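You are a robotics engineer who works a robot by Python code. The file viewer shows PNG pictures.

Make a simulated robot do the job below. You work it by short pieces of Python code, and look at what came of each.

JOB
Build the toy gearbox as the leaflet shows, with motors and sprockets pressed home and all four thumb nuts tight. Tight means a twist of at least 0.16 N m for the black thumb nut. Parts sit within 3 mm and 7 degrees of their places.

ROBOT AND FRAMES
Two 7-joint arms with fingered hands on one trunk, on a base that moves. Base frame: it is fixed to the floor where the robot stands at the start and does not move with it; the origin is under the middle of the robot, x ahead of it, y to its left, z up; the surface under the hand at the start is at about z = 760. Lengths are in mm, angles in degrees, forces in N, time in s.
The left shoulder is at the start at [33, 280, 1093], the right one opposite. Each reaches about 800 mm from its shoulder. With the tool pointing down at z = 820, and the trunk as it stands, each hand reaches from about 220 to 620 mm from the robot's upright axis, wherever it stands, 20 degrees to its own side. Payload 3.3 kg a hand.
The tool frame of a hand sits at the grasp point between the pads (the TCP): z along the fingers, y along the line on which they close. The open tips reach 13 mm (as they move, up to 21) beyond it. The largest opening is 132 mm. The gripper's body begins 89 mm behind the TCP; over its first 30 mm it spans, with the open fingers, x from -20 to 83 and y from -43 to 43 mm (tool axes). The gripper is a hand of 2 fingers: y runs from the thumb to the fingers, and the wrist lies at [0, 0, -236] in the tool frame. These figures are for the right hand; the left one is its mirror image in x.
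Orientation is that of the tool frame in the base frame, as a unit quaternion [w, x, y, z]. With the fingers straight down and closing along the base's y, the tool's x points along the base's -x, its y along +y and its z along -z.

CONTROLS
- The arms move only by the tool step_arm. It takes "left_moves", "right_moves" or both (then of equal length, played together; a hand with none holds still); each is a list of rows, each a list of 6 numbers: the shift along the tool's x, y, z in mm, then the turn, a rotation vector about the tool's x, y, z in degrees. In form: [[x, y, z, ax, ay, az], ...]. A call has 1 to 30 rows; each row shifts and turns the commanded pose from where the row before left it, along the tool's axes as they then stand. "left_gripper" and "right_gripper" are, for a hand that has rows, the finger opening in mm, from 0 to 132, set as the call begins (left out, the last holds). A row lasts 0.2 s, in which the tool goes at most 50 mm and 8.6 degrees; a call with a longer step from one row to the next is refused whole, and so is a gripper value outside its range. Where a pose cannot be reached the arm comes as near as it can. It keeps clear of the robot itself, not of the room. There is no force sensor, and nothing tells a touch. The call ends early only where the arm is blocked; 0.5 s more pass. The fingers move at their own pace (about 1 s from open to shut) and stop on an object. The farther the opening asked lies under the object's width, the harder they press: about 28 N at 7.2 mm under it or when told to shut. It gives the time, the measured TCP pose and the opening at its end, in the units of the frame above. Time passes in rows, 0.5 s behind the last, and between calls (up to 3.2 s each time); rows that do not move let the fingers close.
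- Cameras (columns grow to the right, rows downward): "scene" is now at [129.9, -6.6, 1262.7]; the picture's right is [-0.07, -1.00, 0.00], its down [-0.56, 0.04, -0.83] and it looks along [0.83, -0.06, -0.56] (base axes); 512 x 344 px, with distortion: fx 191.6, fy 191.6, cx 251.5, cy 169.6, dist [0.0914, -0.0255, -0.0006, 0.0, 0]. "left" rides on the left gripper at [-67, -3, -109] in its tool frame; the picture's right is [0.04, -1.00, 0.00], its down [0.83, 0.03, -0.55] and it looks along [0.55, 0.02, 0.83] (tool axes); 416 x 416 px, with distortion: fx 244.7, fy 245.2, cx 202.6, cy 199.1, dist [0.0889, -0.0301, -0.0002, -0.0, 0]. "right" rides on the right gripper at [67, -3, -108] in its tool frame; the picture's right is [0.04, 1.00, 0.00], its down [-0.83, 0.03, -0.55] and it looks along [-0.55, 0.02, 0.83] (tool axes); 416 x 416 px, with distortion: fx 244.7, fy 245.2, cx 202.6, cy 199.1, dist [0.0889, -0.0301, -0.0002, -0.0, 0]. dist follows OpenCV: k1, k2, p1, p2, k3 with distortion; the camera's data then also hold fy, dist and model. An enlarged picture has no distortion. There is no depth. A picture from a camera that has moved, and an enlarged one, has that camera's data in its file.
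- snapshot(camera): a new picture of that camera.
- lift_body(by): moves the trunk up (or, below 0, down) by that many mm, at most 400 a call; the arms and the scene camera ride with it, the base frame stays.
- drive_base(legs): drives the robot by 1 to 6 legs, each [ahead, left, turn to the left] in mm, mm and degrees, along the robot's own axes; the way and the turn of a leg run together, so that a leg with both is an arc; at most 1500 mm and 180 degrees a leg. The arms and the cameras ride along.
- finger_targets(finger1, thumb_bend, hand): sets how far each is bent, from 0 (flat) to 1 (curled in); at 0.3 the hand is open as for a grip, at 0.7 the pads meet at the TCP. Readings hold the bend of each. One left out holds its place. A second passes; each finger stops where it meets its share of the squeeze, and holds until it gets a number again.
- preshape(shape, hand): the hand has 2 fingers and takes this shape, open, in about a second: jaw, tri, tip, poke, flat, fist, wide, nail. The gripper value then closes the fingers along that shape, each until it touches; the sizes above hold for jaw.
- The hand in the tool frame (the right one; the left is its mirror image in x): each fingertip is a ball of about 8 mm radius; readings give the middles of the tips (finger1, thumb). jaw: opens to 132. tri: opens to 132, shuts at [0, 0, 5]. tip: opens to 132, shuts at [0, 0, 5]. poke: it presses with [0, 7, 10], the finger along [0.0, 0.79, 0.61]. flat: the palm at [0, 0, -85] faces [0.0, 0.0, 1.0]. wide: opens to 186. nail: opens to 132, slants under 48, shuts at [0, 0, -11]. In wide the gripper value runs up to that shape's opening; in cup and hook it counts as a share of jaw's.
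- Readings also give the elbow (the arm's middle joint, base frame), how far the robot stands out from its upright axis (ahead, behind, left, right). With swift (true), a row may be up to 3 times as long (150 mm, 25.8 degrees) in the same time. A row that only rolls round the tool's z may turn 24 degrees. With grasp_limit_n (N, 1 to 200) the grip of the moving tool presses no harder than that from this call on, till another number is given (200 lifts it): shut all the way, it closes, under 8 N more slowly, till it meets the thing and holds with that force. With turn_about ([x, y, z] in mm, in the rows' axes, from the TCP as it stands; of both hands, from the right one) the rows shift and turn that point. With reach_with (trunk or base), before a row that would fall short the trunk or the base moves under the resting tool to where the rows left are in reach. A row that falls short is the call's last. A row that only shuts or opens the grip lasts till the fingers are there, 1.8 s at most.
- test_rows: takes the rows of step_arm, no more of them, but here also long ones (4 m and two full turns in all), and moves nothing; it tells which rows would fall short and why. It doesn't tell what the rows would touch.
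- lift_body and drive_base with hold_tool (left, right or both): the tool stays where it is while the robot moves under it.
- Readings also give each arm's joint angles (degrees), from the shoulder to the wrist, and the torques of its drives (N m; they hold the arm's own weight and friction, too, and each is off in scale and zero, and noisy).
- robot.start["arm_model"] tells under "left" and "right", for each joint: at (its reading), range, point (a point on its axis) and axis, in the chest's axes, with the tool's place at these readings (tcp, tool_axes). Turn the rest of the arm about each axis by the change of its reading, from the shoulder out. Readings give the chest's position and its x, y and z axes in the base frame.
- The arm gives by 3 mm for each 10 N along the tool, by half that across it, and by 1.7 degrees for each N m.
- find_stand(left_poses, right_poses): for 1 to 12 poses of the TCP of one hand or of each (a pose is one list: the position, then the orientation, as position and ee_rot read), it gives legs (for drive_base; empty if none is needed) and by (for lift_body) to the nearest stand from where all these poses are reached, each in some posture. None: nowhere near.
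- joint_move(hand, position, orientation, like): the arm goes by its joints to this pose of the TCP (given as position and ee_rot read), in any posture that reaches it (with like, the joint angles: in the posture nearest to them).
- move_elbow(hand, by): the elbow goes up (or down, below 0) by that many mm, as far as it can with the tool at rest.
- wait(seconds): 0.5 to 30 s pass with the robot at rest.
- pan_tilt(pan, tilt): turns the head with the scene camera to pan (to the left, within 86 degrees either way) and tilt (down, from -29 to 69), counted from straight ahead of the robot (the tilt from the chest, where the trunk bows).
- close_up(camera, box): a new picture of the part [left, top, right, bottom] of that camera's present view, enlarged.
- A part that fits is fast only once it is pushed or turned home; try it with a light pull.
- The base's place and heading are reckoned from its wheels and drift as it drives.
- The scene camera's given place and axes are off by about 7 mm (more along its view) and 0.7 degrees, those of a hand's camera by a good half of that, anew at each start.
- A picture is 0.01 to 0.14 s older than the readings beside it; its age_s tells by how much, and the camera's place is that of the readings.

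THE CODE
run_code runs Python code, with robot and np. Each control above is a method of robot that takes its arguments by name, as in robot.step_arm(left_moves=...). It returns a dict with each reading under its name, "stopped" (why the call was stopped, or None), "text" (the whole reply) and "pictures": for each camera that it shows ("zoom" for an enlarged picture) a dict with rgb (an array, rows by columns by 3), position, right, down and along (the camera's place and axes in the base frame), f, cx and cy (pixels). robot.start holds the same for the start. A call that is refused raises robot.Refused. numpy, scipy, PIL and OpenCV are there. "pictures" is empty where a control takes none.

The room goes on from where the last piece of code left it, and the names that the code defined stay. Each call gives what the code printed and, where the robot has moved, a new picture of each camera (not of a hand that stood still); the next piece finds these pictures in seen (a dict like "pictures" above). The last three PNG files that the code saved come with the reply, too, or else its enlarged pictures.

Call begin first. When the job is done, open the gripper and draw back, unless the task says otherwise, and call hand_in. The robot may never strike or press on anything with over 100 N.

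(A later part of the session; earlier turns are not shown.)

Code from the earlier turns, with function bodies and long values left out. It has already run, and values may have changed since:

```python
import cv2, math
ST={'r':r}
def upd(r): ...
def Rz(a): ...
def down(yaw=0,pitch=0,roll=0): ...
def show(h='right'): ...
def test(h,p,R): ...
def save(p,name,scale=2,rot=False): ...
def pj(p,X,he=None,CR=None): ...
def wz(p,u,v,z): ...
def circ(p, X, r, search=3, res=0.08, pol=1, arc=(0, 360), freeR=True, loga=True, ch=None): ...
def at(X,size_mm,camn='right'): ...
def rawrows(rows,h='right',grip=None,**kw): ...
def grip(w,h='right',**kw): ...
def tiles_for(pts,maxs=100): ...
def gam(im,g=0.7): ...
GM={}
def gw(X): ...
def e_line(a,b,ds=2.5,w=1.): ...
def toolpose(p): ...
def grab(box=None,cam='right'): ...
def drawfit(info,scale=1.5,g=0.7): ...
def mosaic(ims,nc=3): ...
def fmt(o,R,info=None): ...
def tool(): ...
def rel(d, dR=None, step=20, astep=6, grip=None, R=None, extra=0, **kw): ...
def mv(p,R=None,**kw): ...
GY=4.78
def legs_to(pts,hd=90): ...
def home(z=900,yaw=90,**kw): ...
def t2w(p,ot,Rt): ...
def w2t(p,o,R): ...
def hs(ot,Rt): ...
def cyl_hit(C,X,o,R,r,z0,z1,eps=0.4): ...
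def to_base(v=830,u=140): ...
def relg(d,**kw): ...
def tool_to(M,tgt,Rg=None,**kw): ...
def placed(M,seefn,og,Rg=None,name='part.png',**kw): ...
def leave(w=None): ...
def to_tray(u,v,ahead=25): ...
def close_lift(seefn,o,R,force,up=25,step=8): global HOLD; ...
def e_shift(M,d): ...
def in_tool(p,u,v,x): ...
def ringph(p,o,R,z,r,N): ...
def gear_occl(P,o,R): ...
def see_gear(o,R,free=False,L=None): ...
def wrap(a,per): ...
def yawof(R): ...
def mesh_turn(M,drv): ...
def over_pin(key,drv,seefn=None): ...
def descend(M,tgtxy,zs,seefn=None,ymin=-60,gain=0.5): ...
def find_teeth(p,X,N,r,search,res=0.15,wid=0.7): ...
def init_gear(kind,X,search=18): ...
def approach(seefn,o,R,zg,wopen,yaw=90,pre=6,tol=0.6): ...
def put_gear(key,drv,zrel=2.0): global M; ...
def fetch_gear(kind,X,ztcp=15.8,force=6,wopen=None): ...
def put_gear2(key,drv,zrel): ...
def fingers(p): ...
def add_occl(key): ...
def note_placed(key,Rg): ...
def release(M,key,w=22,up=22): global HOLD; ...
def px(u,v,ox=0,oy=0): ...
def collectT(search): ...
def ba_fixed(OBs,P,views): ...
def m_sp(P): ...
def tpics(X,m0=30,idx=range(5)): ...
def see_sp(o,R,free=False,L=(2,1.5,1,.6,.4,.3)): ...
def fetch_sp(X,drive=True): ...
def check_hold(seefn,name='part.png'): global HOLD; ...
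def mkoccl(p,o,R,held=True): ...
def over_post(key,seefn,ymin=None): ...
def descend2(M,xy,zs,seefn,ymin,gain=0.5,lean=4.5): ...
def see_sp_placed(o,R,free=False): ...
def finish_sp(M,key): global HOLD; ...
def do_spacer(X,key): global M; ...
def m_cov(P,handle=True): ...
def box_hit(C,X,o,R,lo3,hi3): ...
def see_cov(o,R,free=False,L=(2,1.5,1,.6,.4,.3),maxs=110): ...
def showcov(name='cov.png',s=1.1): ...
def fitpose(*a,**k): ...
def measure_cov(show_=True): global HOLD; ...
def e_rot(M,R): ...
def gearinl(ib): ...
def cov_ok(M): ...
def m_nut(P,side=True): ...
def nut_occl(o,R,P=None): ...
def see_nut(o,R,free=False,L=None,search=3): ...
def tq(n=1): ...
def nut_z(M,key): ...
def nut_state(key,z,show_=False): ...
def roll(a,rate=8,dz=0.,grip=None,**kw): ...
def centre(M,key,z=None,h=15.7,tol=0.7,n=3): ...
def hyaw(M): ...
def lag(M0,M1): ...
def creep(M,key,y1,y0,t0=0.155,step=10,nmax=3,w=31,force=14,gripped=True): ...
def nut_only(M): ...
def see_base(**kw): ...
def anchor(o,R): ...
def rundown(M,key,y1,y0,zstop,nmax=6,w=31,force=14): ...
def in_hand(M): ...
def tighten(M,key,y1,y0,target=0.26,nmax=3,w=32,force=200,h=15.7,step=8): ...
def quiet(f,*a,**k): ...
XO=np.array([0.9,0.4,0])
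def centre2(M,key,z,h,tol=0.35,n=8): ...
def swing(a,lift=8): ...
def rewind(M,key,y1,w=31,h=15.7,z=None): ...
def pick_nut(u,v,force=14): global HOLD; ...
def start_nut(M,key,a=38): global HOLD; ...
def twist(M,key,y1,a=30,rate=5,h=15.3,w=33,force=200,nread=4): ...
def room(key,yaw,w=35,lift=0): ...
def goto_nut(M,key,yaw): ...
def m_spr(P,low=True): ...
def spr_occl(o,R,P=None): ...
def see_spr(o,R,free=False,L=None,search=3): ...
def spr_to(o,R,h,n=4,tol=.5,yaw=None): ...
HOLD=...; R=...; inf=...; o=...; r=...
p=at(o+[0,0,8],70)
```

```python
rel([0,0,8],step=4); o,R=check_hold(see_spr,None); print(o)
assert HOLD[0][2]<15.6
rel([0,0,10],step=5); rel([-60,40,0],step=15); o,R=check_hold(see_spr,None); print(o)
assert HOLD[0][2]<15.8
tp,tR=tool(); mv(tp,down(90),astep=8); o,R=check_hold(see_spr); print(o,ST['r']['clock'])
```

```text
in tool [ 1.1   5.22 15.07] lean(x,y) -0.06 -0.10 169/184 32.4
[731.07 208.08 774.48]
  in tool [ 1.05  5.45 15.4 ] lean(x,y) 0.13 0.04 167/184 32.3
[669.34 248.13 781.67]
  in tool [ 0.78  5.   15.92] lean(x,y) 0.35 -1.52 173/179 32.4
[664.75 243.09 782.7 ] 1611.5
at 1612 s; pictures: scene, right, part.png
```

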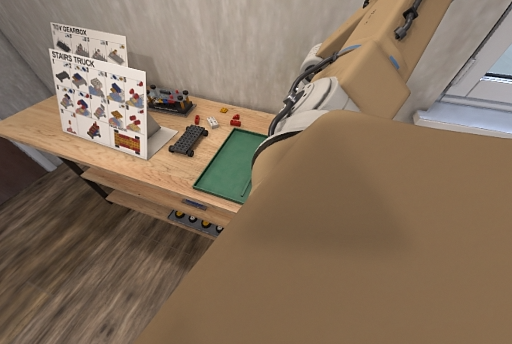

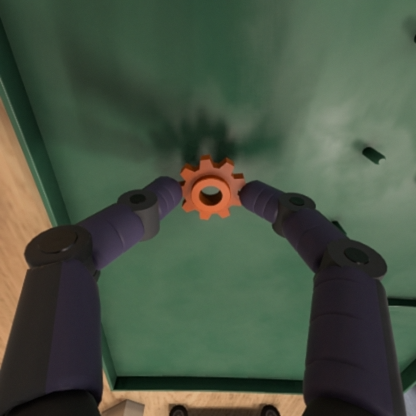

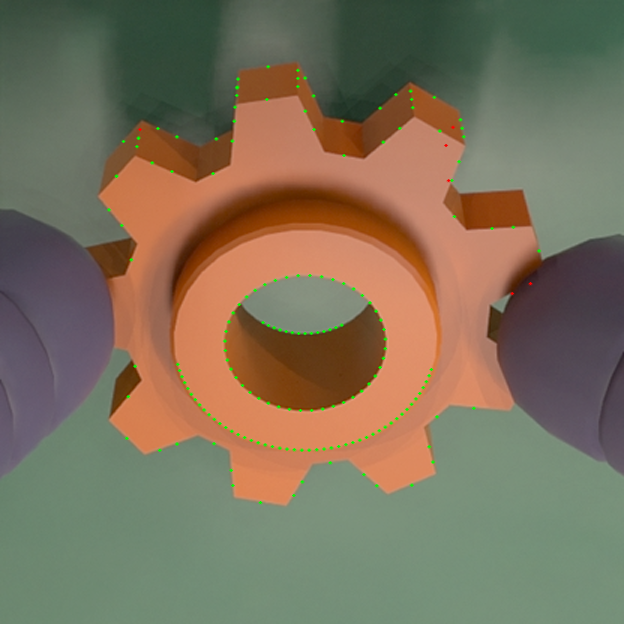

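```python
rel([0,0,-(o[2]-763.8)+3],step=5); o,R=check_hold(see_spr,None); print(o,tq(1))
for i in range(4):
    h0=HOLD[0][2]; rel([0,0,-1.3],step=2); o,R=check_hold(see_spr,None); t=tq(2); print(o,t)
    if h0-HOLD[0][2]>0.4 or o[2]<763.4: break
grip(48); HOLD=None
p,o,R,inf=see_spr(o,Rz(yawof(R))); tp,tR=toolpose(p); print(fmt(o,R,inf),(o-tp)@tR)
rel([0,0,30],step=10)
```

```text
in tool [ 0.96  4.99 15.74] lean(x,y) -0.00 -1.54 174/179 31.8
[664.68 242.37 767.07] [-1.46  8.54  3.42  0.74 -0.12 -0.25  0.25]
  in tool [ 0.91  4.97 15.82] lean(x,y) 0.04 -1.45 173/179 31.8
[665.06 243.55 765.34] [-1.5   8.52  3.29  0.64  0.01 -0.23  0.17]
  in tool [ 0.96  4.97 15.74] lean(x,y) 0.09 -1.45 175/179 31.8
[666.18 243.89 764.72] [-1.66  8.3   3.34  0.81 -0.12 -0.17  0.14]
  in tool [ 0.89  4.97 15.49] lean(x,y) 0.12 -0.71 178/184 32.3
[664.8  244.02 764.72] [-1.25  8.04  3.31  0.41  0.01 -0.2   0.13]
  in tool [ 1.    4.99 14.99] lean(x,y) 0.24 -0.20 178/185 32.1
[664.67 244.07 764.78] [-1.87  7.68  3.23  0.75  0.12 -0.17  0.17]
o [665.53 242.93 762.17] yaw 81.71 tilt(x,y) 0.01 -0.02 n 187/191 rms 0.041 sd [0.04 0.19 0.27 0.11 0.12 0.17] [ 0.45  4.21 14.55]
at 1619 s; pictures: scene, right, 9118_zoom.png, 9123_zoom.png, 9127_zoom.png
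```

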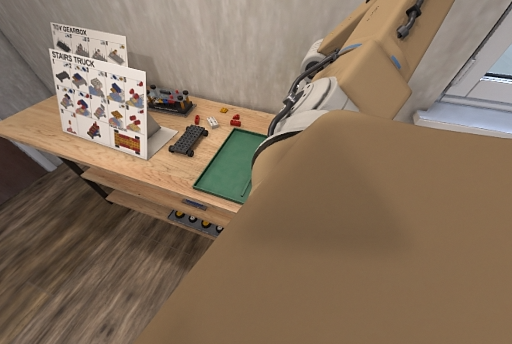

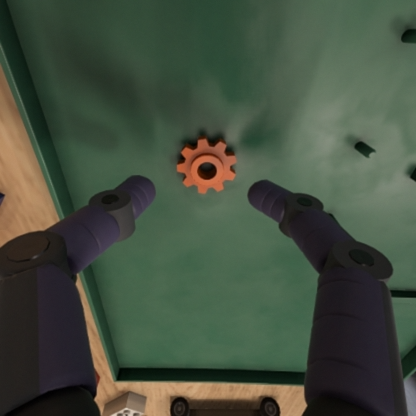

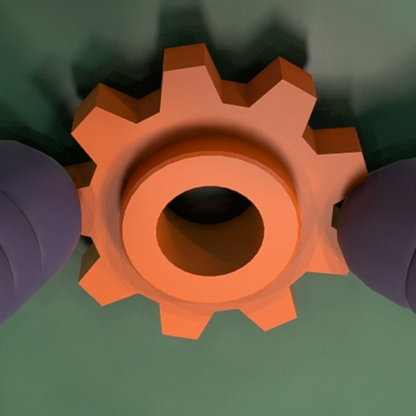

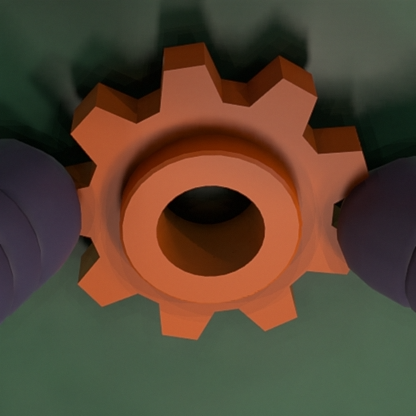

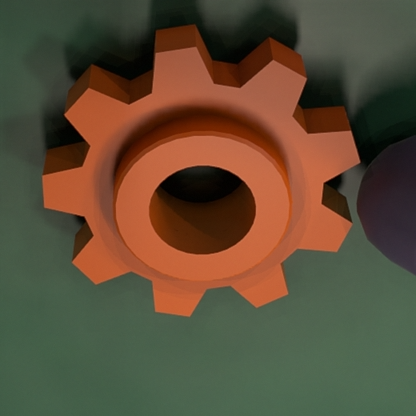

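```python
print(test('right',[540,200,850],down(90)))
mv([600,215,850],down(90)); mv([540,200,850],down(90)); show()
c1=grab(); save(gam(c1['rgb'],.8),'c.png',2.5)
```

```text
right hand would fall short: row 4 (row 4: joint 4 at its end (1 is at the shoulder); short by 24.0 mm and 0.0 degrees; the last pose is in reach with the trunk moved by 50.0 mm; with reach_with the robot looks for a place from which the rows are in reach)
right fingertips at the last pose, as now bent (base frame): [[517.0, -252.0, 844.0], [564.0, -296.0, 844.0]]
!! right hand out of reach, approached as far as the arm can: row 3 (row 3: joint 4 at its end (1 is at the shoulder); short by 10.0 mm and 0.0 degrees)
right p [564.98 206.62 852.06] yaw,pitch,roll [90.18  0.09  0.21] w 48.3 j [38.9, 139.9, -89.4, 144.1, -37.1, -3.0, 3.1] elb [ 554.   84. 1319.] t 1621.7
at 1622 s; pictures: scene, right, c.png
```

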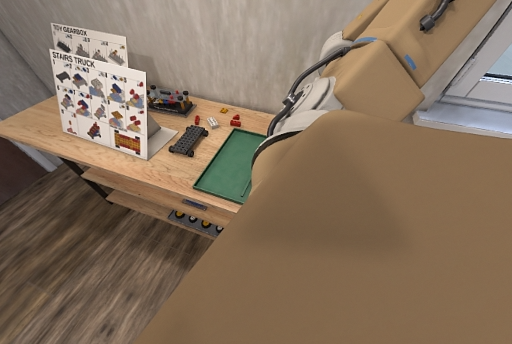

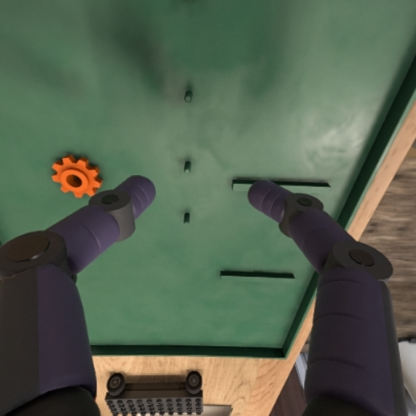

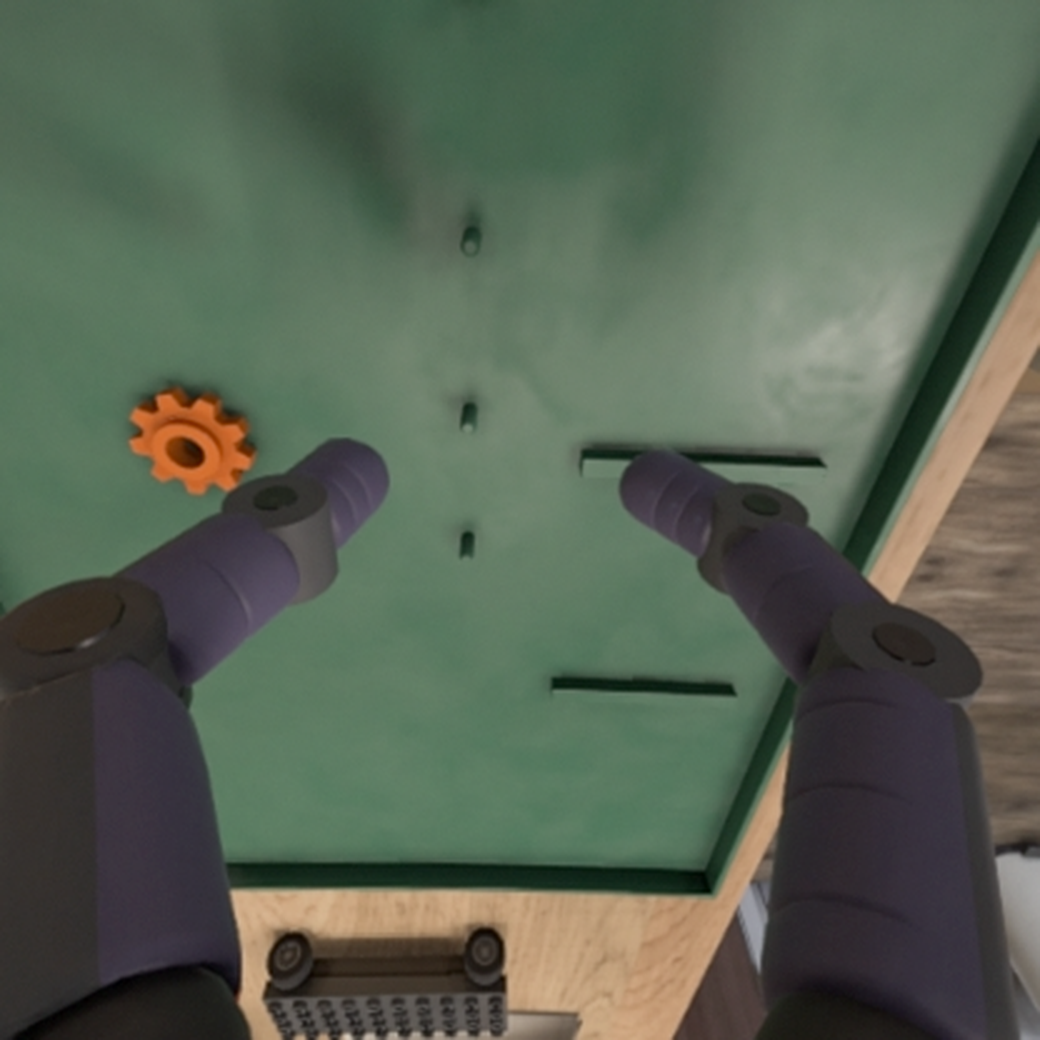

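```python
mv([620,210,860],down(90),step=12); show(); home(); show()
legs_to([(-95,215)]); show()
for P_,y in (([665,243,778],0),([665,243,778],90),([520,238,785],0)): print(test('right',P_,down(y)))
mv([535,215,860],down(90)); show()
c1=grab(); save(gam(c1['rgb'],.8),'c.png',2.5)
```

```text
right p [621.9  212.68 860.46] yaw,pitch,roll [90.18  0.09  0.21] w 48.3 j [37.6, 138.7, -86.8, 131.0, -37.8, 7.8, -2.7] elb [ 559.   92. 1325.] t 1623.1
right p [736.79 194.22 898.26] yaw,pitch,roll [90.18 -0.21  0.09] w 48.3 j [32.1, 135.3, -85.0, 101.7, -39.1, 29.1, -17.3] elb [ 571.  114. 1322.] t 1624.9
rob (array([-93.59, 212.09]), np.float64(89.86748480634598))
right p [575.95 226.96 898.66] yaw,pitch,roll [89.82 -0.13 -0.32] w 48.3 j [32.1, 135.4, -85.0, 102.0, -39.1, 28.8, -17.2] elb [ 408.  147. 1320.] t 1626.8
every row is in reach
right fingertips at the last pose, as now bent (base frame): [[684.0, -307.0, 773.0], [639.0, -353.0, 773.0]]
every row is in reach
right fingertips at the last pose, as now bent (base frame): [[638.0, -308.0, 773.0], [685.0, -352.0, 773.0]]
every row is in reach
right fingertips at the last pose, as now bent (base frame): [[576.0, -210.0, 780.0], [531.0, -256.0, 780.0]]
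right p [536.22 214.66 860.26] yaw,pitch,roll [90.18  0.32 -0.14] w 48.3 j [37.6, 136.0, -92.8, 112.3, -35.1, 18.4, -15.4] elb [ 406.  127. 1312.] t 1627.7
at 1628 s; pictures: scene, right, left, c.png
```

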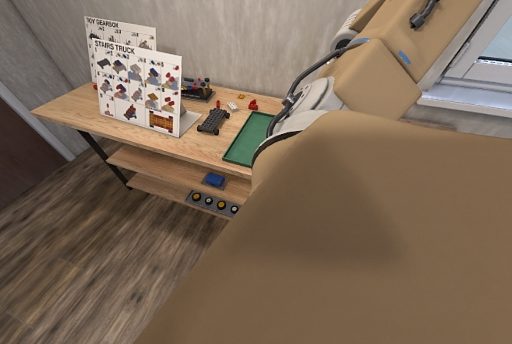

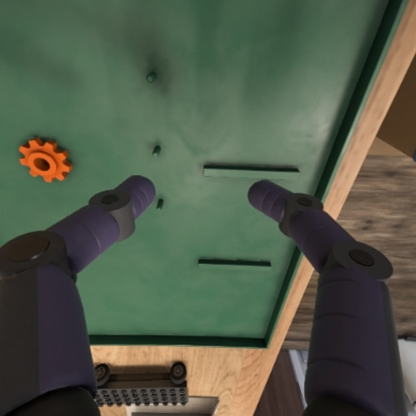

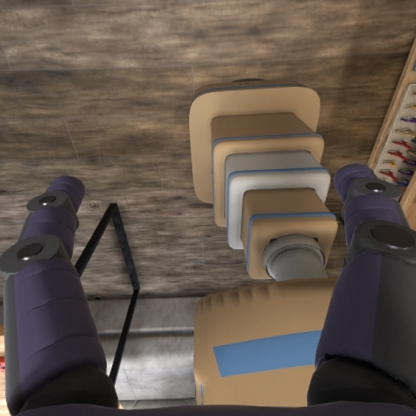

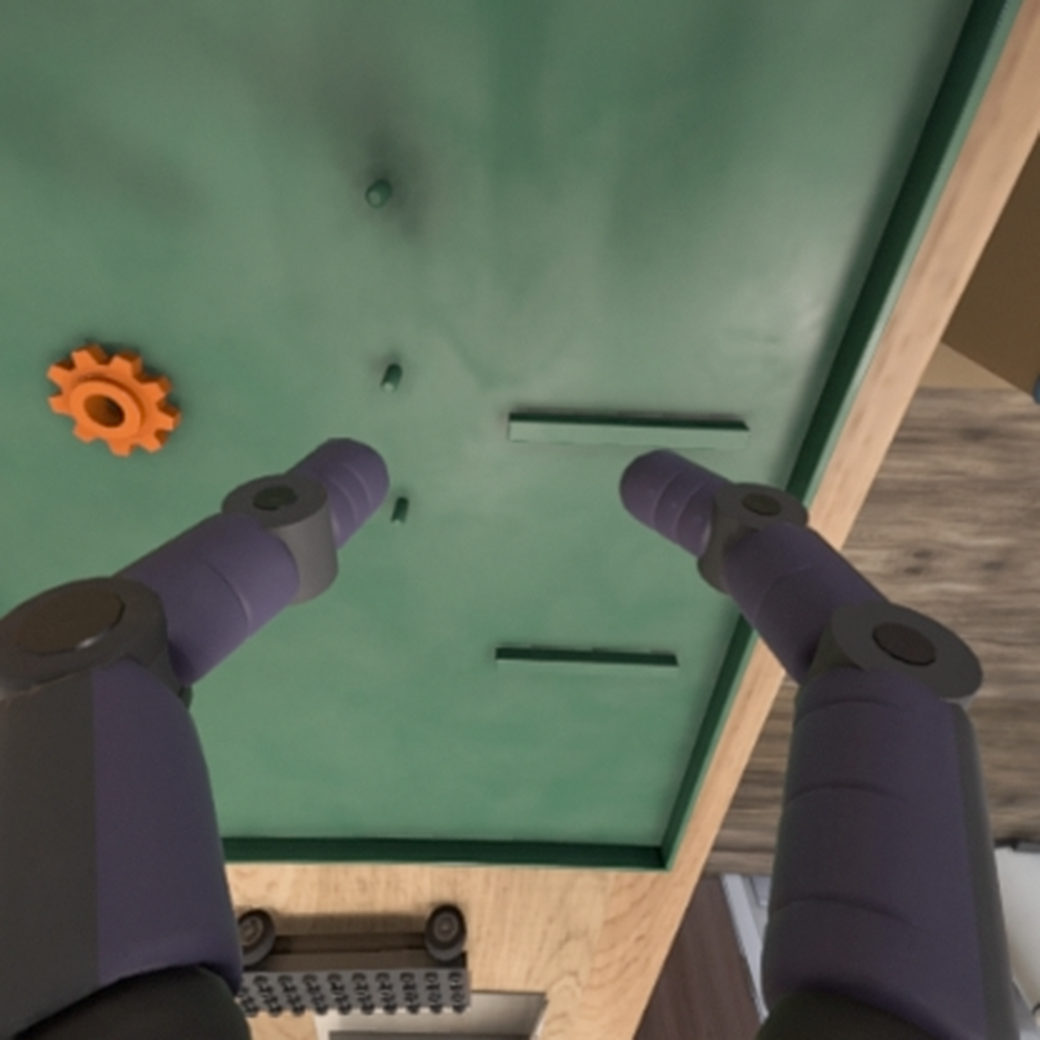

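```python
pz=grab([195,145,255,205]); save(gam(pz['rgb'],.8),'z1.png',2.5)
mv([522,235,830],down(0)); show()
pz2=at([522,235,770],70); save(gam(pz2['rgb'],.8),'z2.png',2.5)
```

```text
right p [523.14 234.25 828.96] yaw,pitch,roll [-0.18 -0.23 -0.34] w 48.3 j [49.9, 130.8, -93.8, 113.5, -46.0, 10.4, 76.0] elb [ 422.  112. 1270.] t 1631.3
at 1631 s; pictures: scene, right, z1.png, z2.png
```

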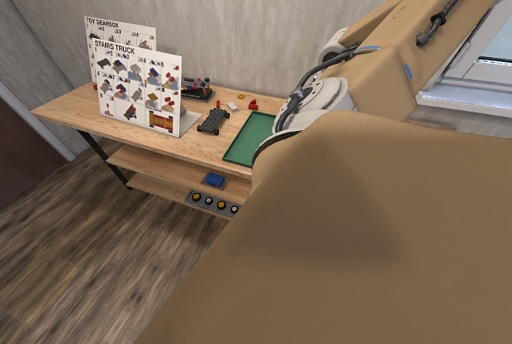

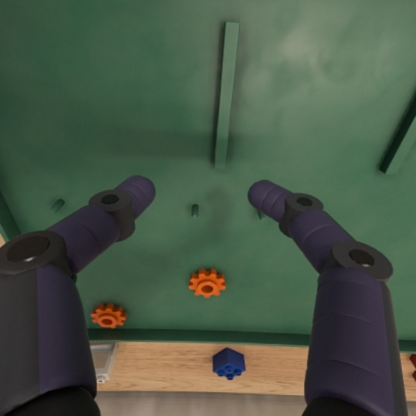

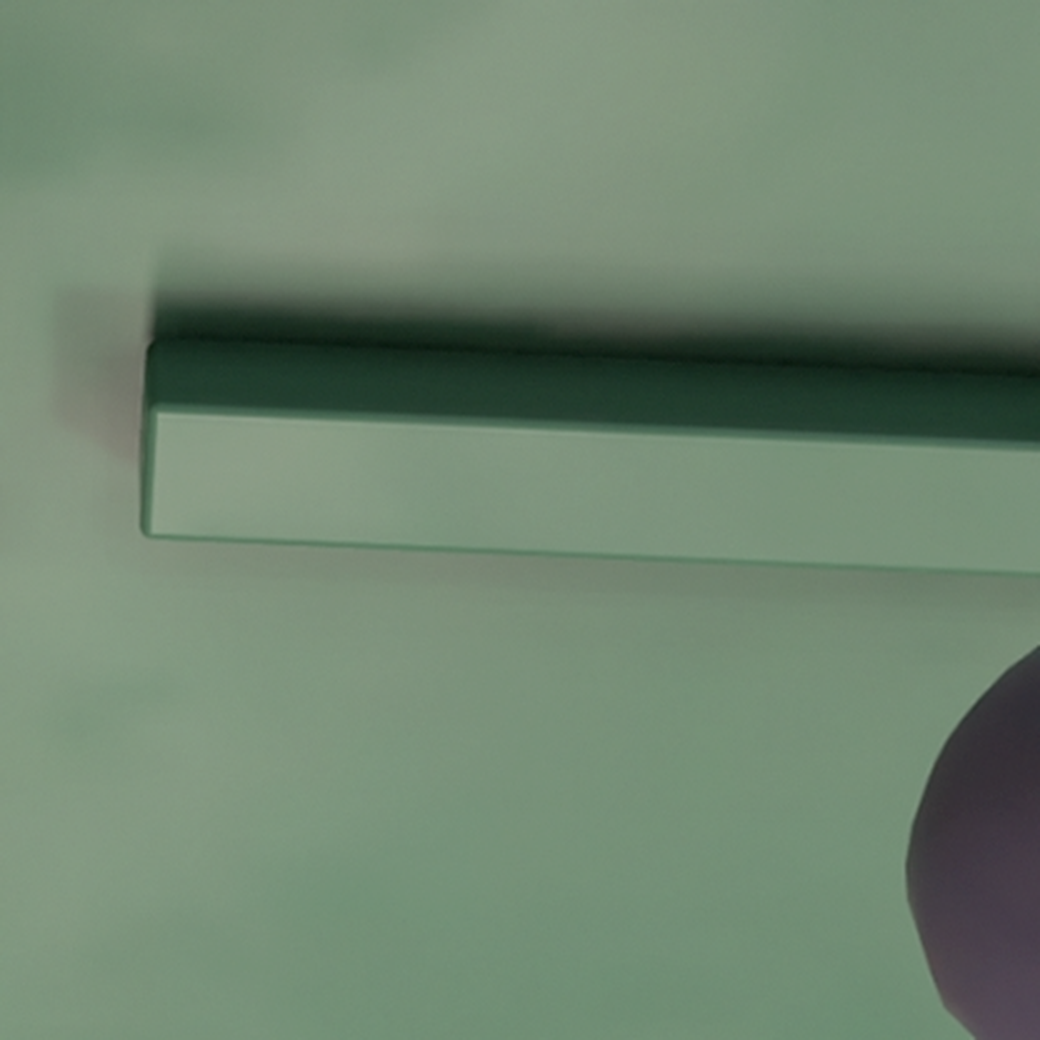

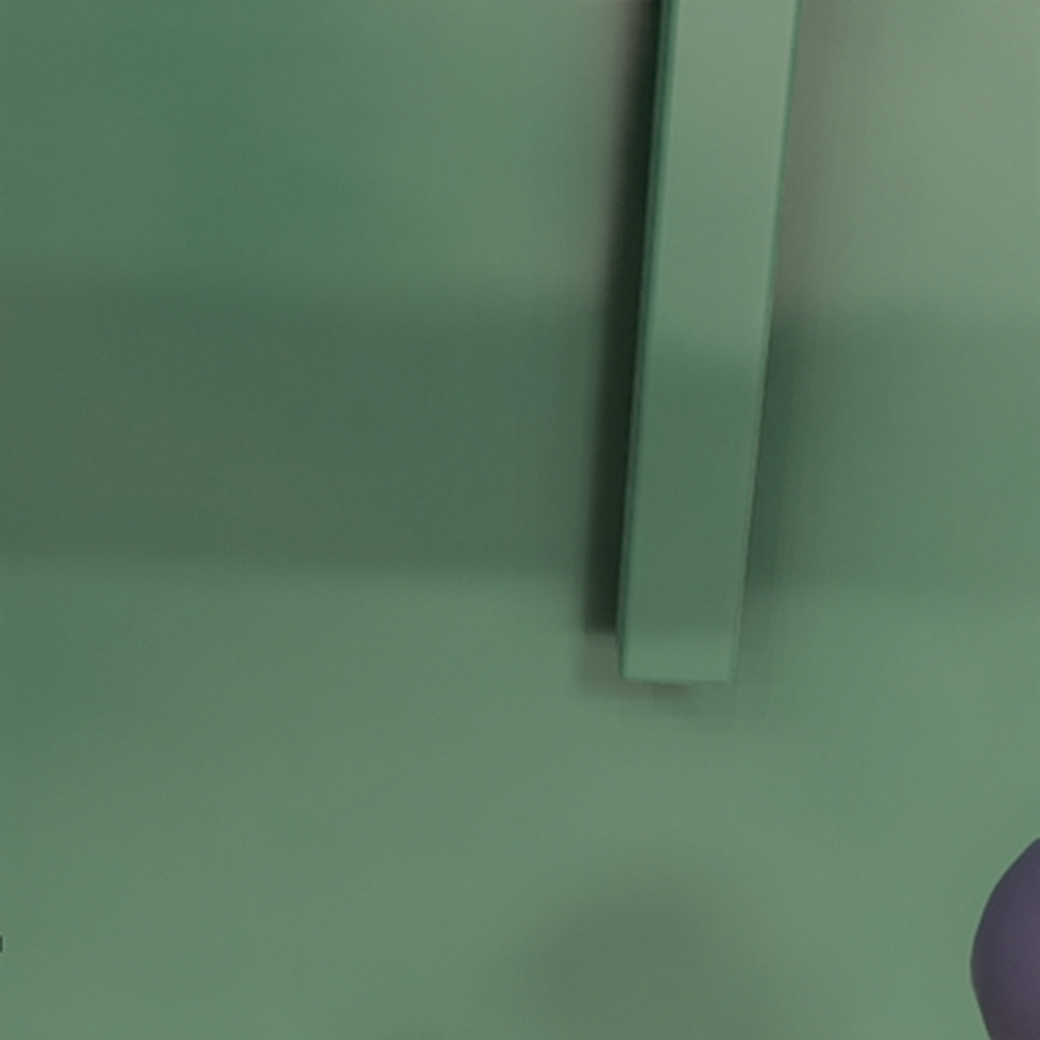

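```python
b=wz(pz,600/2.5,356/2.5,763.3); print('foot',b)
for z in (769,771.3,773.3,775): print(z,wz(pz,597/2.5,424/2.5,z),wz(pz,592/2.5,557/2.5,z),wz(pz,150/2.5,470/2.5,z),'|',wz(pz2,621/2.5,680/2.5,z),wz(pz2,736/2.5,682/2.5,z),wz(pz2,670/2.5,5/2.5,z),wz(pz2,800/2.5,5/2.5,z))
print(wz(c1,749/2.5,436/2.5,771.3))
```

```text
foot [508.78 243.22 763.3 ]
769 [509.36 244.26 769.  ] [508.81 252.   769.  ] [532.08 247.87 769.  ] | [534.53 242.6  769.  ] [534.38 250.67 769.  ] [489.17 242.81 769.  ] [488.89 250.67 769.  ]
771.3 [509.69 243.08 771.3 ] [509.15 250.73 771.3 ] [532.15 246.66 771.3 ] | [533.38 242.45 771.3 ] [533.24 250.41 771.3 ] [488.66 242.66 771.3 ] [488.38 250.41 771.3 ]
773.3 [509.98 242.06 773.3 ] [509.44 249.63 773.3 ] [532.2 245.6 773.3] | [532.39 242.32 773.3 ] [532.25 250.18 773.3 ] [488.22 242.53 773.3 ] [487.94 250.18 773.3 ]
775 [510.23 241.19 775.  ] [509.7  248.69 775.  ] [532.25 244.7  775.  ] | [531.54 242.21 775.  ] [531.4  249.99 775.  ] [487.84 242.42 775.  ] [487.57 249.99 775.  ]
[447.7  245.58 771.3 ]
at 1631 s; pictures: none, as the robot has not moved
```

```python
RIBM=[e_line([-42,s*3.75,0],[42,s*3.75,0],1.5) for s in (1,-1)]+[e_line([-42.3,-3,0],[-42.3,3,0],.6)]
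def see_rib(o):
    c=grab(); ps=tiles_for(o+np.array([[x,y,0] for x in (-44,-20,0) for y in (-8,8)]),110)[1:]
    def oc(C,X):
        if HOLD is None: return np.zeros(len(X),bool)
        oh,Rh=t2w(c,*HOLD); return cyl_hit(C,X,oh,Rh,20.5,0,12)
    best=None
    for dv in (0,2,-2,4,-4,6,-6):
        o1,R1,inf=fitpose(ps,RIBM,o+[0,dv,0],np.eye(3),sig=(3,3,.3,.05,.05,1.),piv=(-15,0,0),L=(1.5,1,.6,.4),occl=oc,gmin=.2); sc=(inf['w']*(abs(inf['e'])<.3)).sum()
        if best is None or sc>best[0]: best=(sc,o1,R1,inf)
    return best[1:]
RIB,Rr,inf=see_rib(np.array([490.,246.5,771.3])); print(fmt(RIB,Rr,inf))
def light_pick(X,yaw=0):
    global HOLD
    HOLD=None
    mv(X+[0,0,60],down(yaw),grip=46); p=at(X+[0,0,12],75); Xo,rr,q=circ(p,X+[0,0,12],6.24,12,pol=0,res=.12); print(Xo,rr,q); assert q>.7 and abs(rr-6.24)<.3
    o,R,inf=spr_to(Xo-[0,0,12],np.eye(3),30,1); o,R,inf=spr_to(o,R,15.9,4,tol=.7)
    rawrows([[0]*6]*2,'right',0,grasp_limit_n=4); p,o,R,inf=see_spr(o,R,True); HOLD=w2t(p,o,R); print(hs(*HOLD),ST['r']['right_grip_width'])
    for i in range(4):
        if HOLD[0][2]<14.75: break
        rel([0,0,-.8],step=2); check_hold(see_spr,None); print(tq(1))
    rel([0,0,4],step=2); o,R=check_hold(see_spr,None); assert HOLD[0][2]<15.7
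    return o,R
o,R=light_pick(np.array([662.,250,763.5]))
rel([0,0,786-o[2]],step=5); o,R=check_hold(see_spr,None); assert HOLD[0][2]<16
rel(np.array([508,RIB[1],786])-o,step=12); o,R=check_hold(see_spr,None)
rel([0,0,775.5-o[2]],step=4); o,R=check_hold(see_spr); RIB,Rr,inf=see_rib(RIB); print(o,fmt(RIB,Rr,inf)); save(mosaic(drawfit(inf,1.2),2),'rib.png',1)
```

```text
o [491.   246.38 771.27] yaw -0.28 tilt(x,y) -0.00 0.00 n 53/80 rms 0.074 sd [0.08 0.06 0.3  0.05 0.05 0.19]
[668.04 243.   775.5 ] 6.1926895284223455 1.0
  err [  4.68  -6.26 -30.95] 172 191 [11.38 -1.37]
  err [ 0.39 -0.81  0.19] 176 194 [10.51 -1.17]
  err [  0.36  -0.81 -13.87] 178 194 [10.51 -1.17]
  err [-0.25 -0.45 -0.1 ] 180 194 [10.45 -0.99]
in tool [ 1.19 -0.01 15.89] lean(x,y) -0.21 -0.03 30.0
  in tool [ 1.24  0.05 15.96] lean(x,y) -0.20 -0.03 170/185 29.3
[-1.29  9.24  2.51 -1.2  -0.03 -0.17  0.16]
  in tool [ 1.14  0.29 15.24] lean(x,y) -0.26 0.01 171/185 29.3
[-1.41  9.    2.16 -1.29 -0.29 -0.19  0.08]
  in tool [ 1.3   0.18 15.22] lean(x,y) -0.26 -0.03 168/185 29.3
[-1.78  8.41  2.47 -0.95 -0.01 -0.17  0.12]
  in tool [ 1.3  0.1 15.1] lean(x,y) -0.20 -0.03 171/185 29.6
[-1.21  7.5   2.15 -0.8   0.03 -0.32  0.13]
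  in tool [ 1.2   0.12 16.1 ] lean(x,y) -0.22 -0.02 170/184 29.0
Traceback (most recent call last):
  File "code165", line 24, in <module>
    o,R=light_pick(np.array([662.,250,763.5]))
        ~~~~~~~~~~^^^^^^^^^^^^^^^^^^^^^^^^^^^^
  File "code165", line 22, in light_pick
    rel([0,0,4],step=2); o,R=check_hold(see_spr,None); assert HOLD[0][2]<15.7
                                                              ^^^^^^^^^^^^^^^
AssertionError
at 1640 s; pictures: scene, right, 9186_zoom.png, 9190_zoom.png, 9194_zoom.png
```

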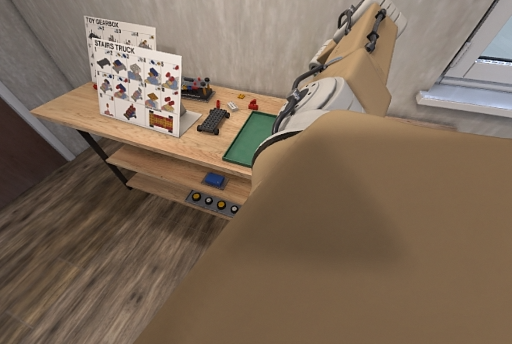

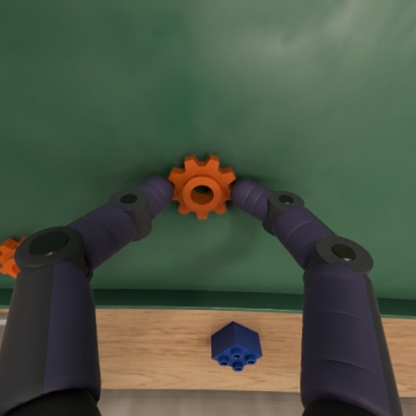

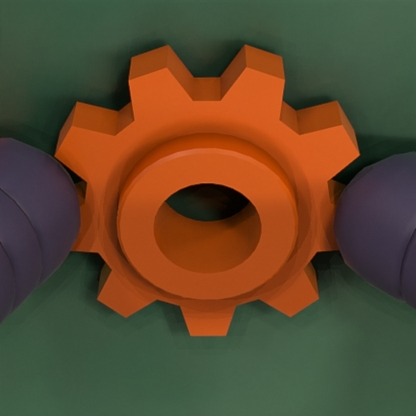

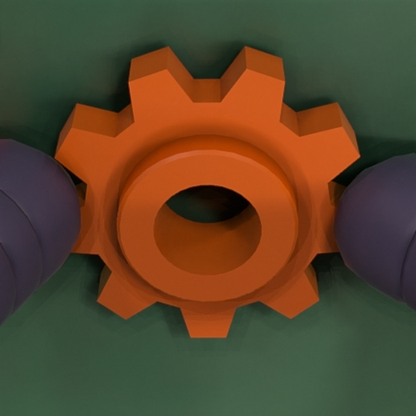

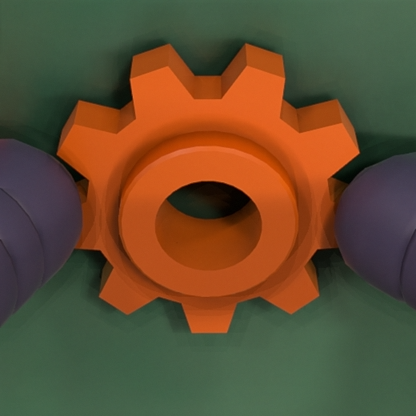

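```python
rel([0,0,-2.5],step=2); check_hold(see_spr,None); print(tq(2))
def low_grip(o,R,force=5):
    global HOLD
    HOLD=None; grip(38); t0=None
    for i in range(6):
        p,o,R,inf=see_spr(o,Rz(yawof(R))); tp,tR=toolpose(p); e=o-tR@XO-tp; h=-e[2]; t=tq(2); print('  h',round(h,2),e[:2],t[[1,3]])
        if h<14.95 and t0 is not None and t0-h<.3: break
        t0=h; rel([.5*e[0],.5*e[1],-.7 if h<15.6 else 15.1-h],step=2)
    rawrows([[0]*6]*2,'right',0,grasp_limit_n=force); p,o,R,inf=see_spr(o,R,True); HOLD=w2t(p,o,R); print(hs(*HOLD),ST['r']['right_grip_width'],tq(1))
    for i in range(3):
        rel([0,0,.6],step=2,extra=2); o,R=check_hold(see_spr,None); print('   ',o,tq(1)[[1,3]])
    rel([0,0,3],step=2); o,R=check_hold(see_spr); print(o)
    return o,R
o,R=t2w(grab(),*HOLD); o,R=low_grip(o,R)
```

```text
in tool [ 1.01  0.22 15.43] lean(x,y) -0.20 -0.11 170/185 29.2
[-0.97  8.53  2.3  -0.29 -0.11 -0.04  0.15]
  h 15.04 [ 0.19 -0.3 ] [ 9.24 -0.67]
  h 15.01 [ 0.18 -0.1 ] [ 7.78 -0.97]
  h 15.07 [ 0.19 -0.06] [ 8.38 -0.92]
  h 15.03 [ 0.18 -0.04] [ 6.88 -0.76]
  h 15.1 [ 0.18 -0.27] [ 6.21 -0.55]
  h 15.3 [0.09 0.46] [ 7.53 -0.68]
in tool [ 1.45  1.22 15.08] lean(x,y) -0.15 0.27 31.3 [-2.11  5.91  1.84  0.17 -0.11 -0.36  0.14]
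  in tool [ 1.43  0.67 14.39] lean(x,y) -0.15 0.17 171/186 33.0
    [669.06 243.98 763.46] [ 7.72 -0.43]
  in tool [ 1.48  0.69 14.35] lean(x,y) -0.25 -0.02 173/186 33.0
    [668.97 243.96 763.51] [ 7.51 -0.25]
  in tool [ 1.45  0.62 14.44] lean(x,y) -0.28 0.08 173/186 33.1
    [667.44 244.09 763.77] [ 8.69 -0.18]
  in tool [ 1.45  0.35 14.65] lean(x,y) -0.20 0.14 169/185 32.1
[666.73 243.91 763.83]
at 1651 s; pictures: scene, part.png
```

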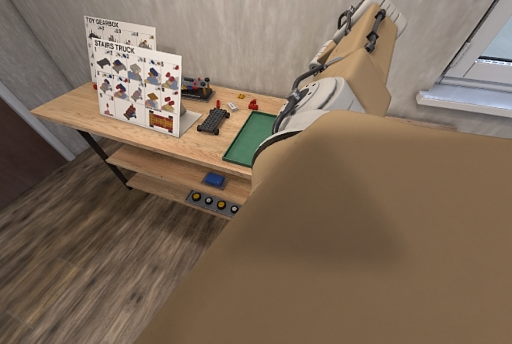

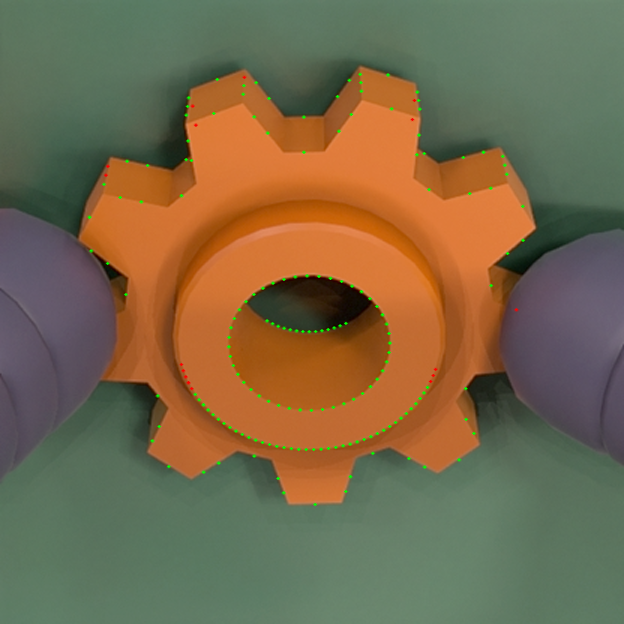

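```python
rel([0,0,4],step=2); o,R=check_hold(see_spr,None); print(o); assert HOLD[0][2]<15.5 and o[2]>765.5
rel([0,0,785-o[2]],step=4); o,R=check_hold(see_spr,None); assert HOLD[0][2]<15.7
rel(np.array([508,RIB[1],785])-o,step=10); o,R=check_hold(see_spr,None); print(o)
rel(np.array([508,RIB[1],776])-o,step=4); o,R=check_hold(see_spr); RIB,Rr,inf=see_rib(RIB); print(o,fmt(RIB,Rr,inf)); save(mosaic(drawfit(inf,1.2),2),'rib.png',1)
```

```text
in tool [ 1.49  0.24 14.94] lean(x,y) -0.19 -0.05 168/182 31.6
[667.85 242.86 767.94]
  in tool [ 1.45  0.27 15.03] lean(x,y) -0.09 -0.25 168/182 31.5
  in tool [ 1.38  0.2  15.3 ] lean(x,y) -0.11 -0.09 165/182 31.5
[509.67 245.6  785.8 ]
  in tool [ 1.39  0.2  15.32] lean(x,y) -0.23 -0.14 168/183 31.5
[507.62 247.72 778.02] o [490.65 246.21 771.32] yaw -0.67 tilt(x,y) 0.00 0.00 n 55/74 rms 0.086 sd [0.09 0.06 0.3  0.05 0.05 0.23]
at 1658 s; pictures: scene, right, part.png, rib.png
```

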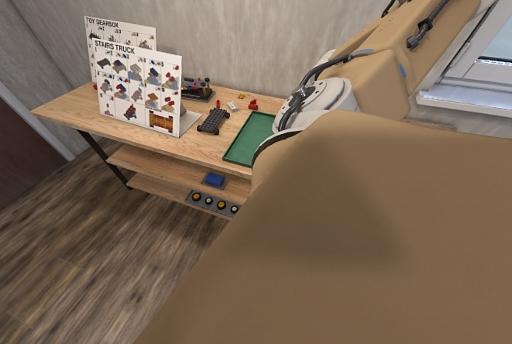

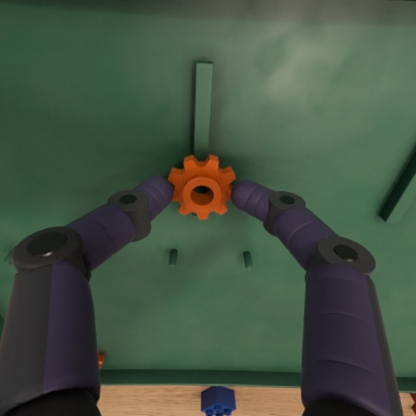

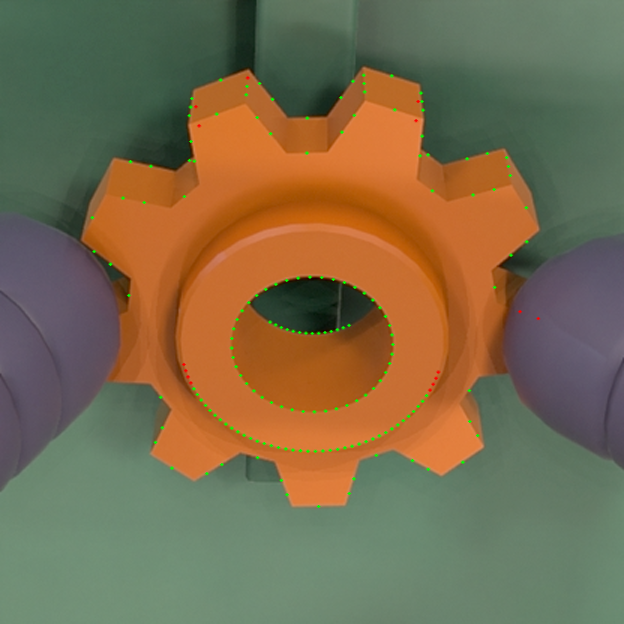

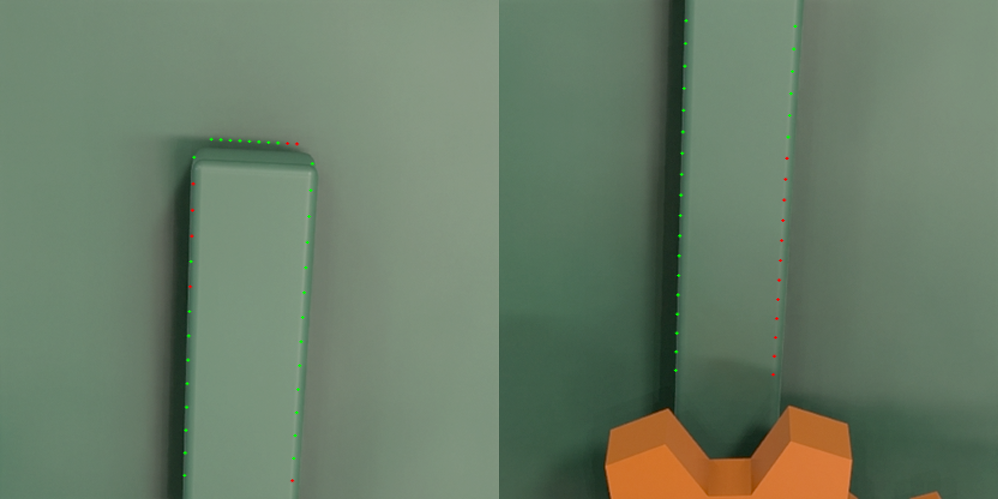

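```python
def rib_off(o):
    global RIB
    RIB,Rr,inf=see_rib(RIB); assert inf['inl']>.4*inf['n']; return ((o-RIB)@Rr)[1]-.2
def perch(o,R):
    global HOLD
    for i in range(10):
        e=rib_off(o); h0=HOLD[0][2]; dz=max(772.5-o[2],-3) if o[2]>774.5 else -1.0
        rel([0,-.7*e if o[2]>772.3 else 0,dz],step=2); o,R=check_hold(see_spr,None); print('   ',o,round(e,2),tq(1)[[1,3]])
        if o[2]<773.5 and h0-HOLD[0][2]>.35: break
    e=rib_off(o); print('off',e); assert abs(e)<2
    grip(44); HOLD=None; p,o,R,inf=see_spr(o,R,True); print(fmt(o,R,inf),rib_off(o)); save(drawfit(inf,1.5)[0],'part.png',1)
    assert np.degrees(np.linalg.norm(R[:2,2]))<2
    return o,Rz(yawof(R))
o,R=perch(o,R)
```

```text
in tool [ 1.39  0.2  15.33] lean(x,y) -0.17 -0.23 167/183 31.5
    [506.47 246.78 772.78] 1.52 [7.04 0.76]
  in tool [ 1.33  0.18 15.41] lean(x,y) -0.10 -0.09 168/183 31.5
    [507.15 247.33 771.01] -0.28 [6.19 0.5 ]
  in tool [ 1.36  0.21 15.31] lean(x,y) -0.11 -0.16 168/182 31.5
    [507.29 246.94 770.64] 0.32 [5.96 0.46]
  in tool [ 1.37  0.16 14.37] lean(x,y) -0.13 0.03 168/182 31.5
    [506.47 246.32 771.91] -0.07 [5.52 0.87]
off -0.11728498713776676
o [506.33 246.76 771.75] yaw 3.92 tilt(x,y) 0.04 -0.02 n 178/191 rms 0.041 sd [0.2  0.04 0.3  0.45 0.34 0.2 ] 0.27233287805065753
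at 1661 s; pictures: scene, right, part.png
```

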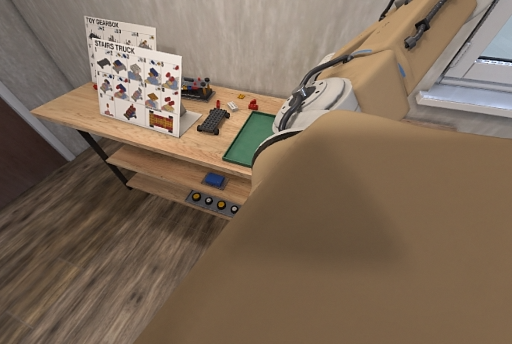

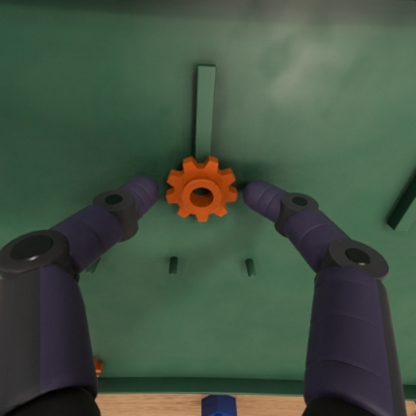

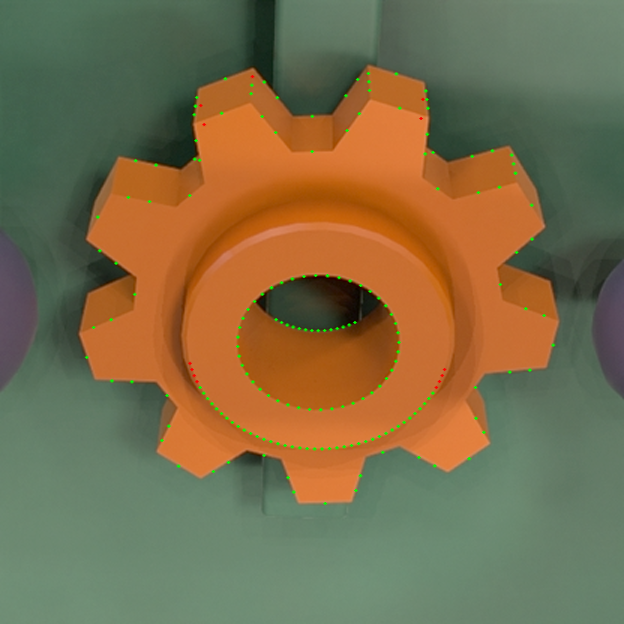

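```python
def regrip(o,R):
    o,R,inf=spr_to(o,R,11.0,4,tol=.6)
    q=close_lift(see_spr,o,R,12,up=25,step=6); assert q>.7 and HOLD[0][2]<12.2
    rel([30,0,45],step=15); home(); o,R=check_hold(see_spr); assert HOLD[0][2]<12.3
regrip(o,R); show()
```

```text
err [-0.36 -0.49 -2.56] 178 191 [6.9 0.9]
  err [ 0.16 -0.24  0.02] 179 194 [5.96 0.46]
  w 31.2 [[-0.4, 22.0, 4.7], [0.1, -23.1, 3.8]]
  in tool [ 0.77 -0.21 10.62] lean(x,y) -0.22 -0.50 171/185
  in tool [ 0.69  0.34 10.62] lean(x,y) -0.02 0.17 165/185 30.3
  in tool [ 0.44  0.31 10.96] lean(x,y) 0.33 0.32 178/187 30.3
right p [580.88 226.01 899.96] yaw,pitch,roll [90.03 -0.04 -0.11] w 30.3 j [30.3, 135.2, -85.9, 100.9, -36.5, 30.1, -17.3] elb [ 410.  155. 1320.] t 1668.9
at 1669 s; pictures: scene, right, pick.png, part.png
```

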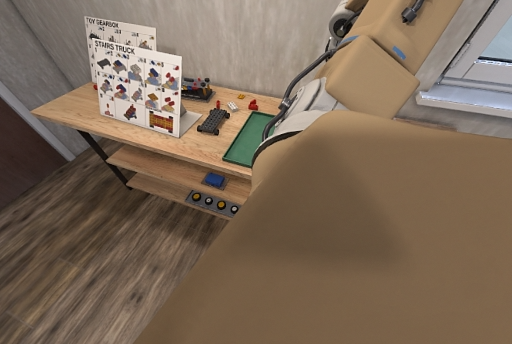

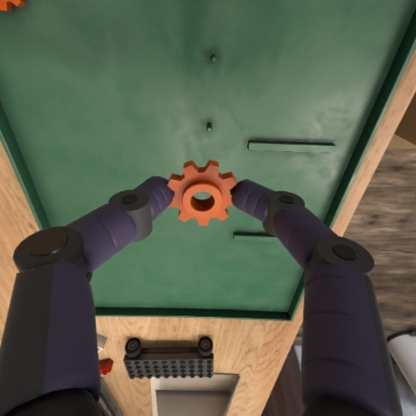

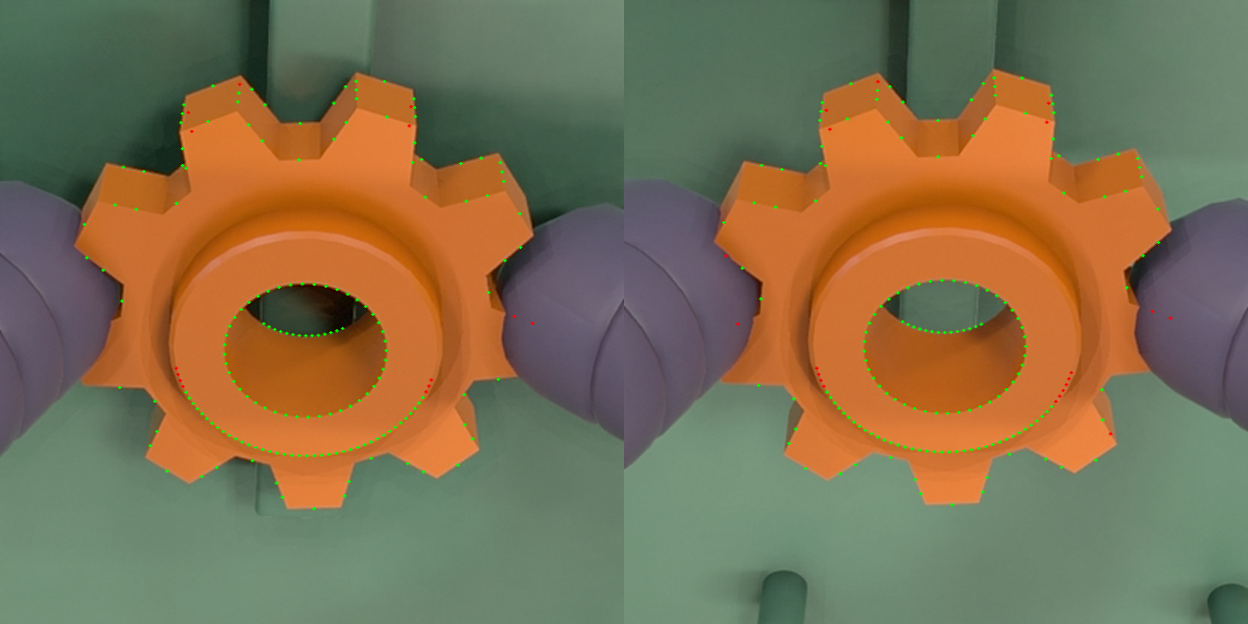

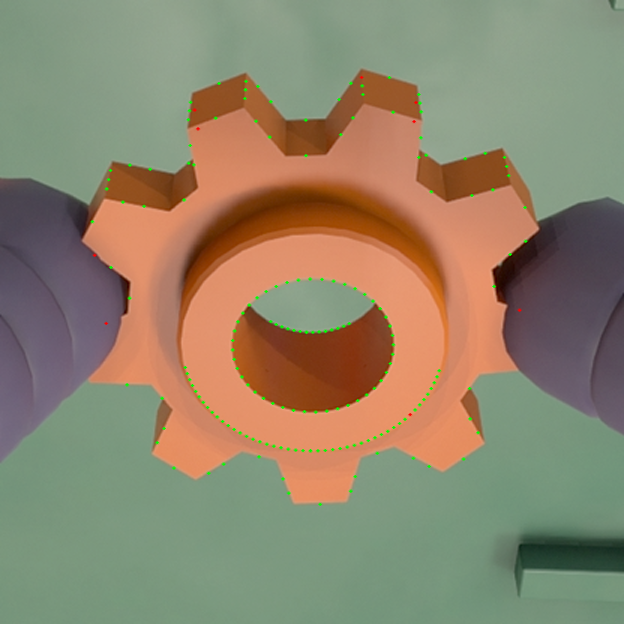

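```python
to_base(800); check_hold(see_spr,None); assert HOLD[0][2]<12.3
YM=-110
def shafts():
    c,ob,Rb,ib=see_base(maxs=100); out={}; ims=[]
    for k in ('rF','rN'):
        X=ob+Rb@[GM[k][0],-39,54.5]; p=at(X-[0,0,4],28); Xo,rr,q=circ(p,X,4.8,1.5,pol=0,res=.05); out[k]=(Xo-ob)@Rb; print(k,out[k],rr,q)
        im=cv2.resize(gam(p['rgb'],.7),None,fx=1.5,fy=1.5,interpolation=cv2.INTER_CUBIC)
        for a in pj(p,Xo+rr*np.c_[np.cos(np.arange(24)/24*2*np.pi),np.sin(np.arange(24)/24*2*np.pi),np.zeros(24)]): cv2.circle(im,(int((a[0]+.5)*1.5),int((a[1]+.5)*1.5)),1,(0,255,0),-1)
        ims.append(im)
    save(np.hstack(ims),'sh.png',1); return out
mv(gw([0,-5,90]),down(90+GY)); S1=shafts()
mv(gw([0,-62,95]),down(90+GY)); S2=shafts()
```

```text
rob (array([145.15, 801.91]), np.float64(89.76748480634598))
o [817.24 893.37 788.96] yaw 4.96 tilt(x,y) 0.05 -0.07 n 422/806 rms 0.083 sd [0.06 0.06 0.12 0.04 0.06 0.03]
anchor shift [-3.26 -0.33 -0.14] 0.18
(array([148.13, 804.32]), np.float64(89.59040357911667))
right p [822.72 816.65 899.5 ] yaw,pitch,roll [89.75 -0.15 -0.06] w 30.3 j [30.4, 135.2, -86.1, 100.6, -36.4, 30.3, -17.4] elb [ 649.  742. 1322.] t 1673.9
  in tool [ 0.45  0.35 10.88] lean(x,y) 0.48 0.13 152/185 30.3
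rF [ 24.89 -38.49  54.5 ] 5.069956860756596 0.6527777777777778
rN [-25.2  -38.68  54.5 ] 4.7967967855309155 0.875
rF [ 22.98 -40.03  54.5 ] 4.7640425413244305 0.5
rN [-29.98 -38.13  54.5 ] 7.964675695785764 0.2222222222222222
at 1676 s; pictures: scene, right, left, sh.png
```

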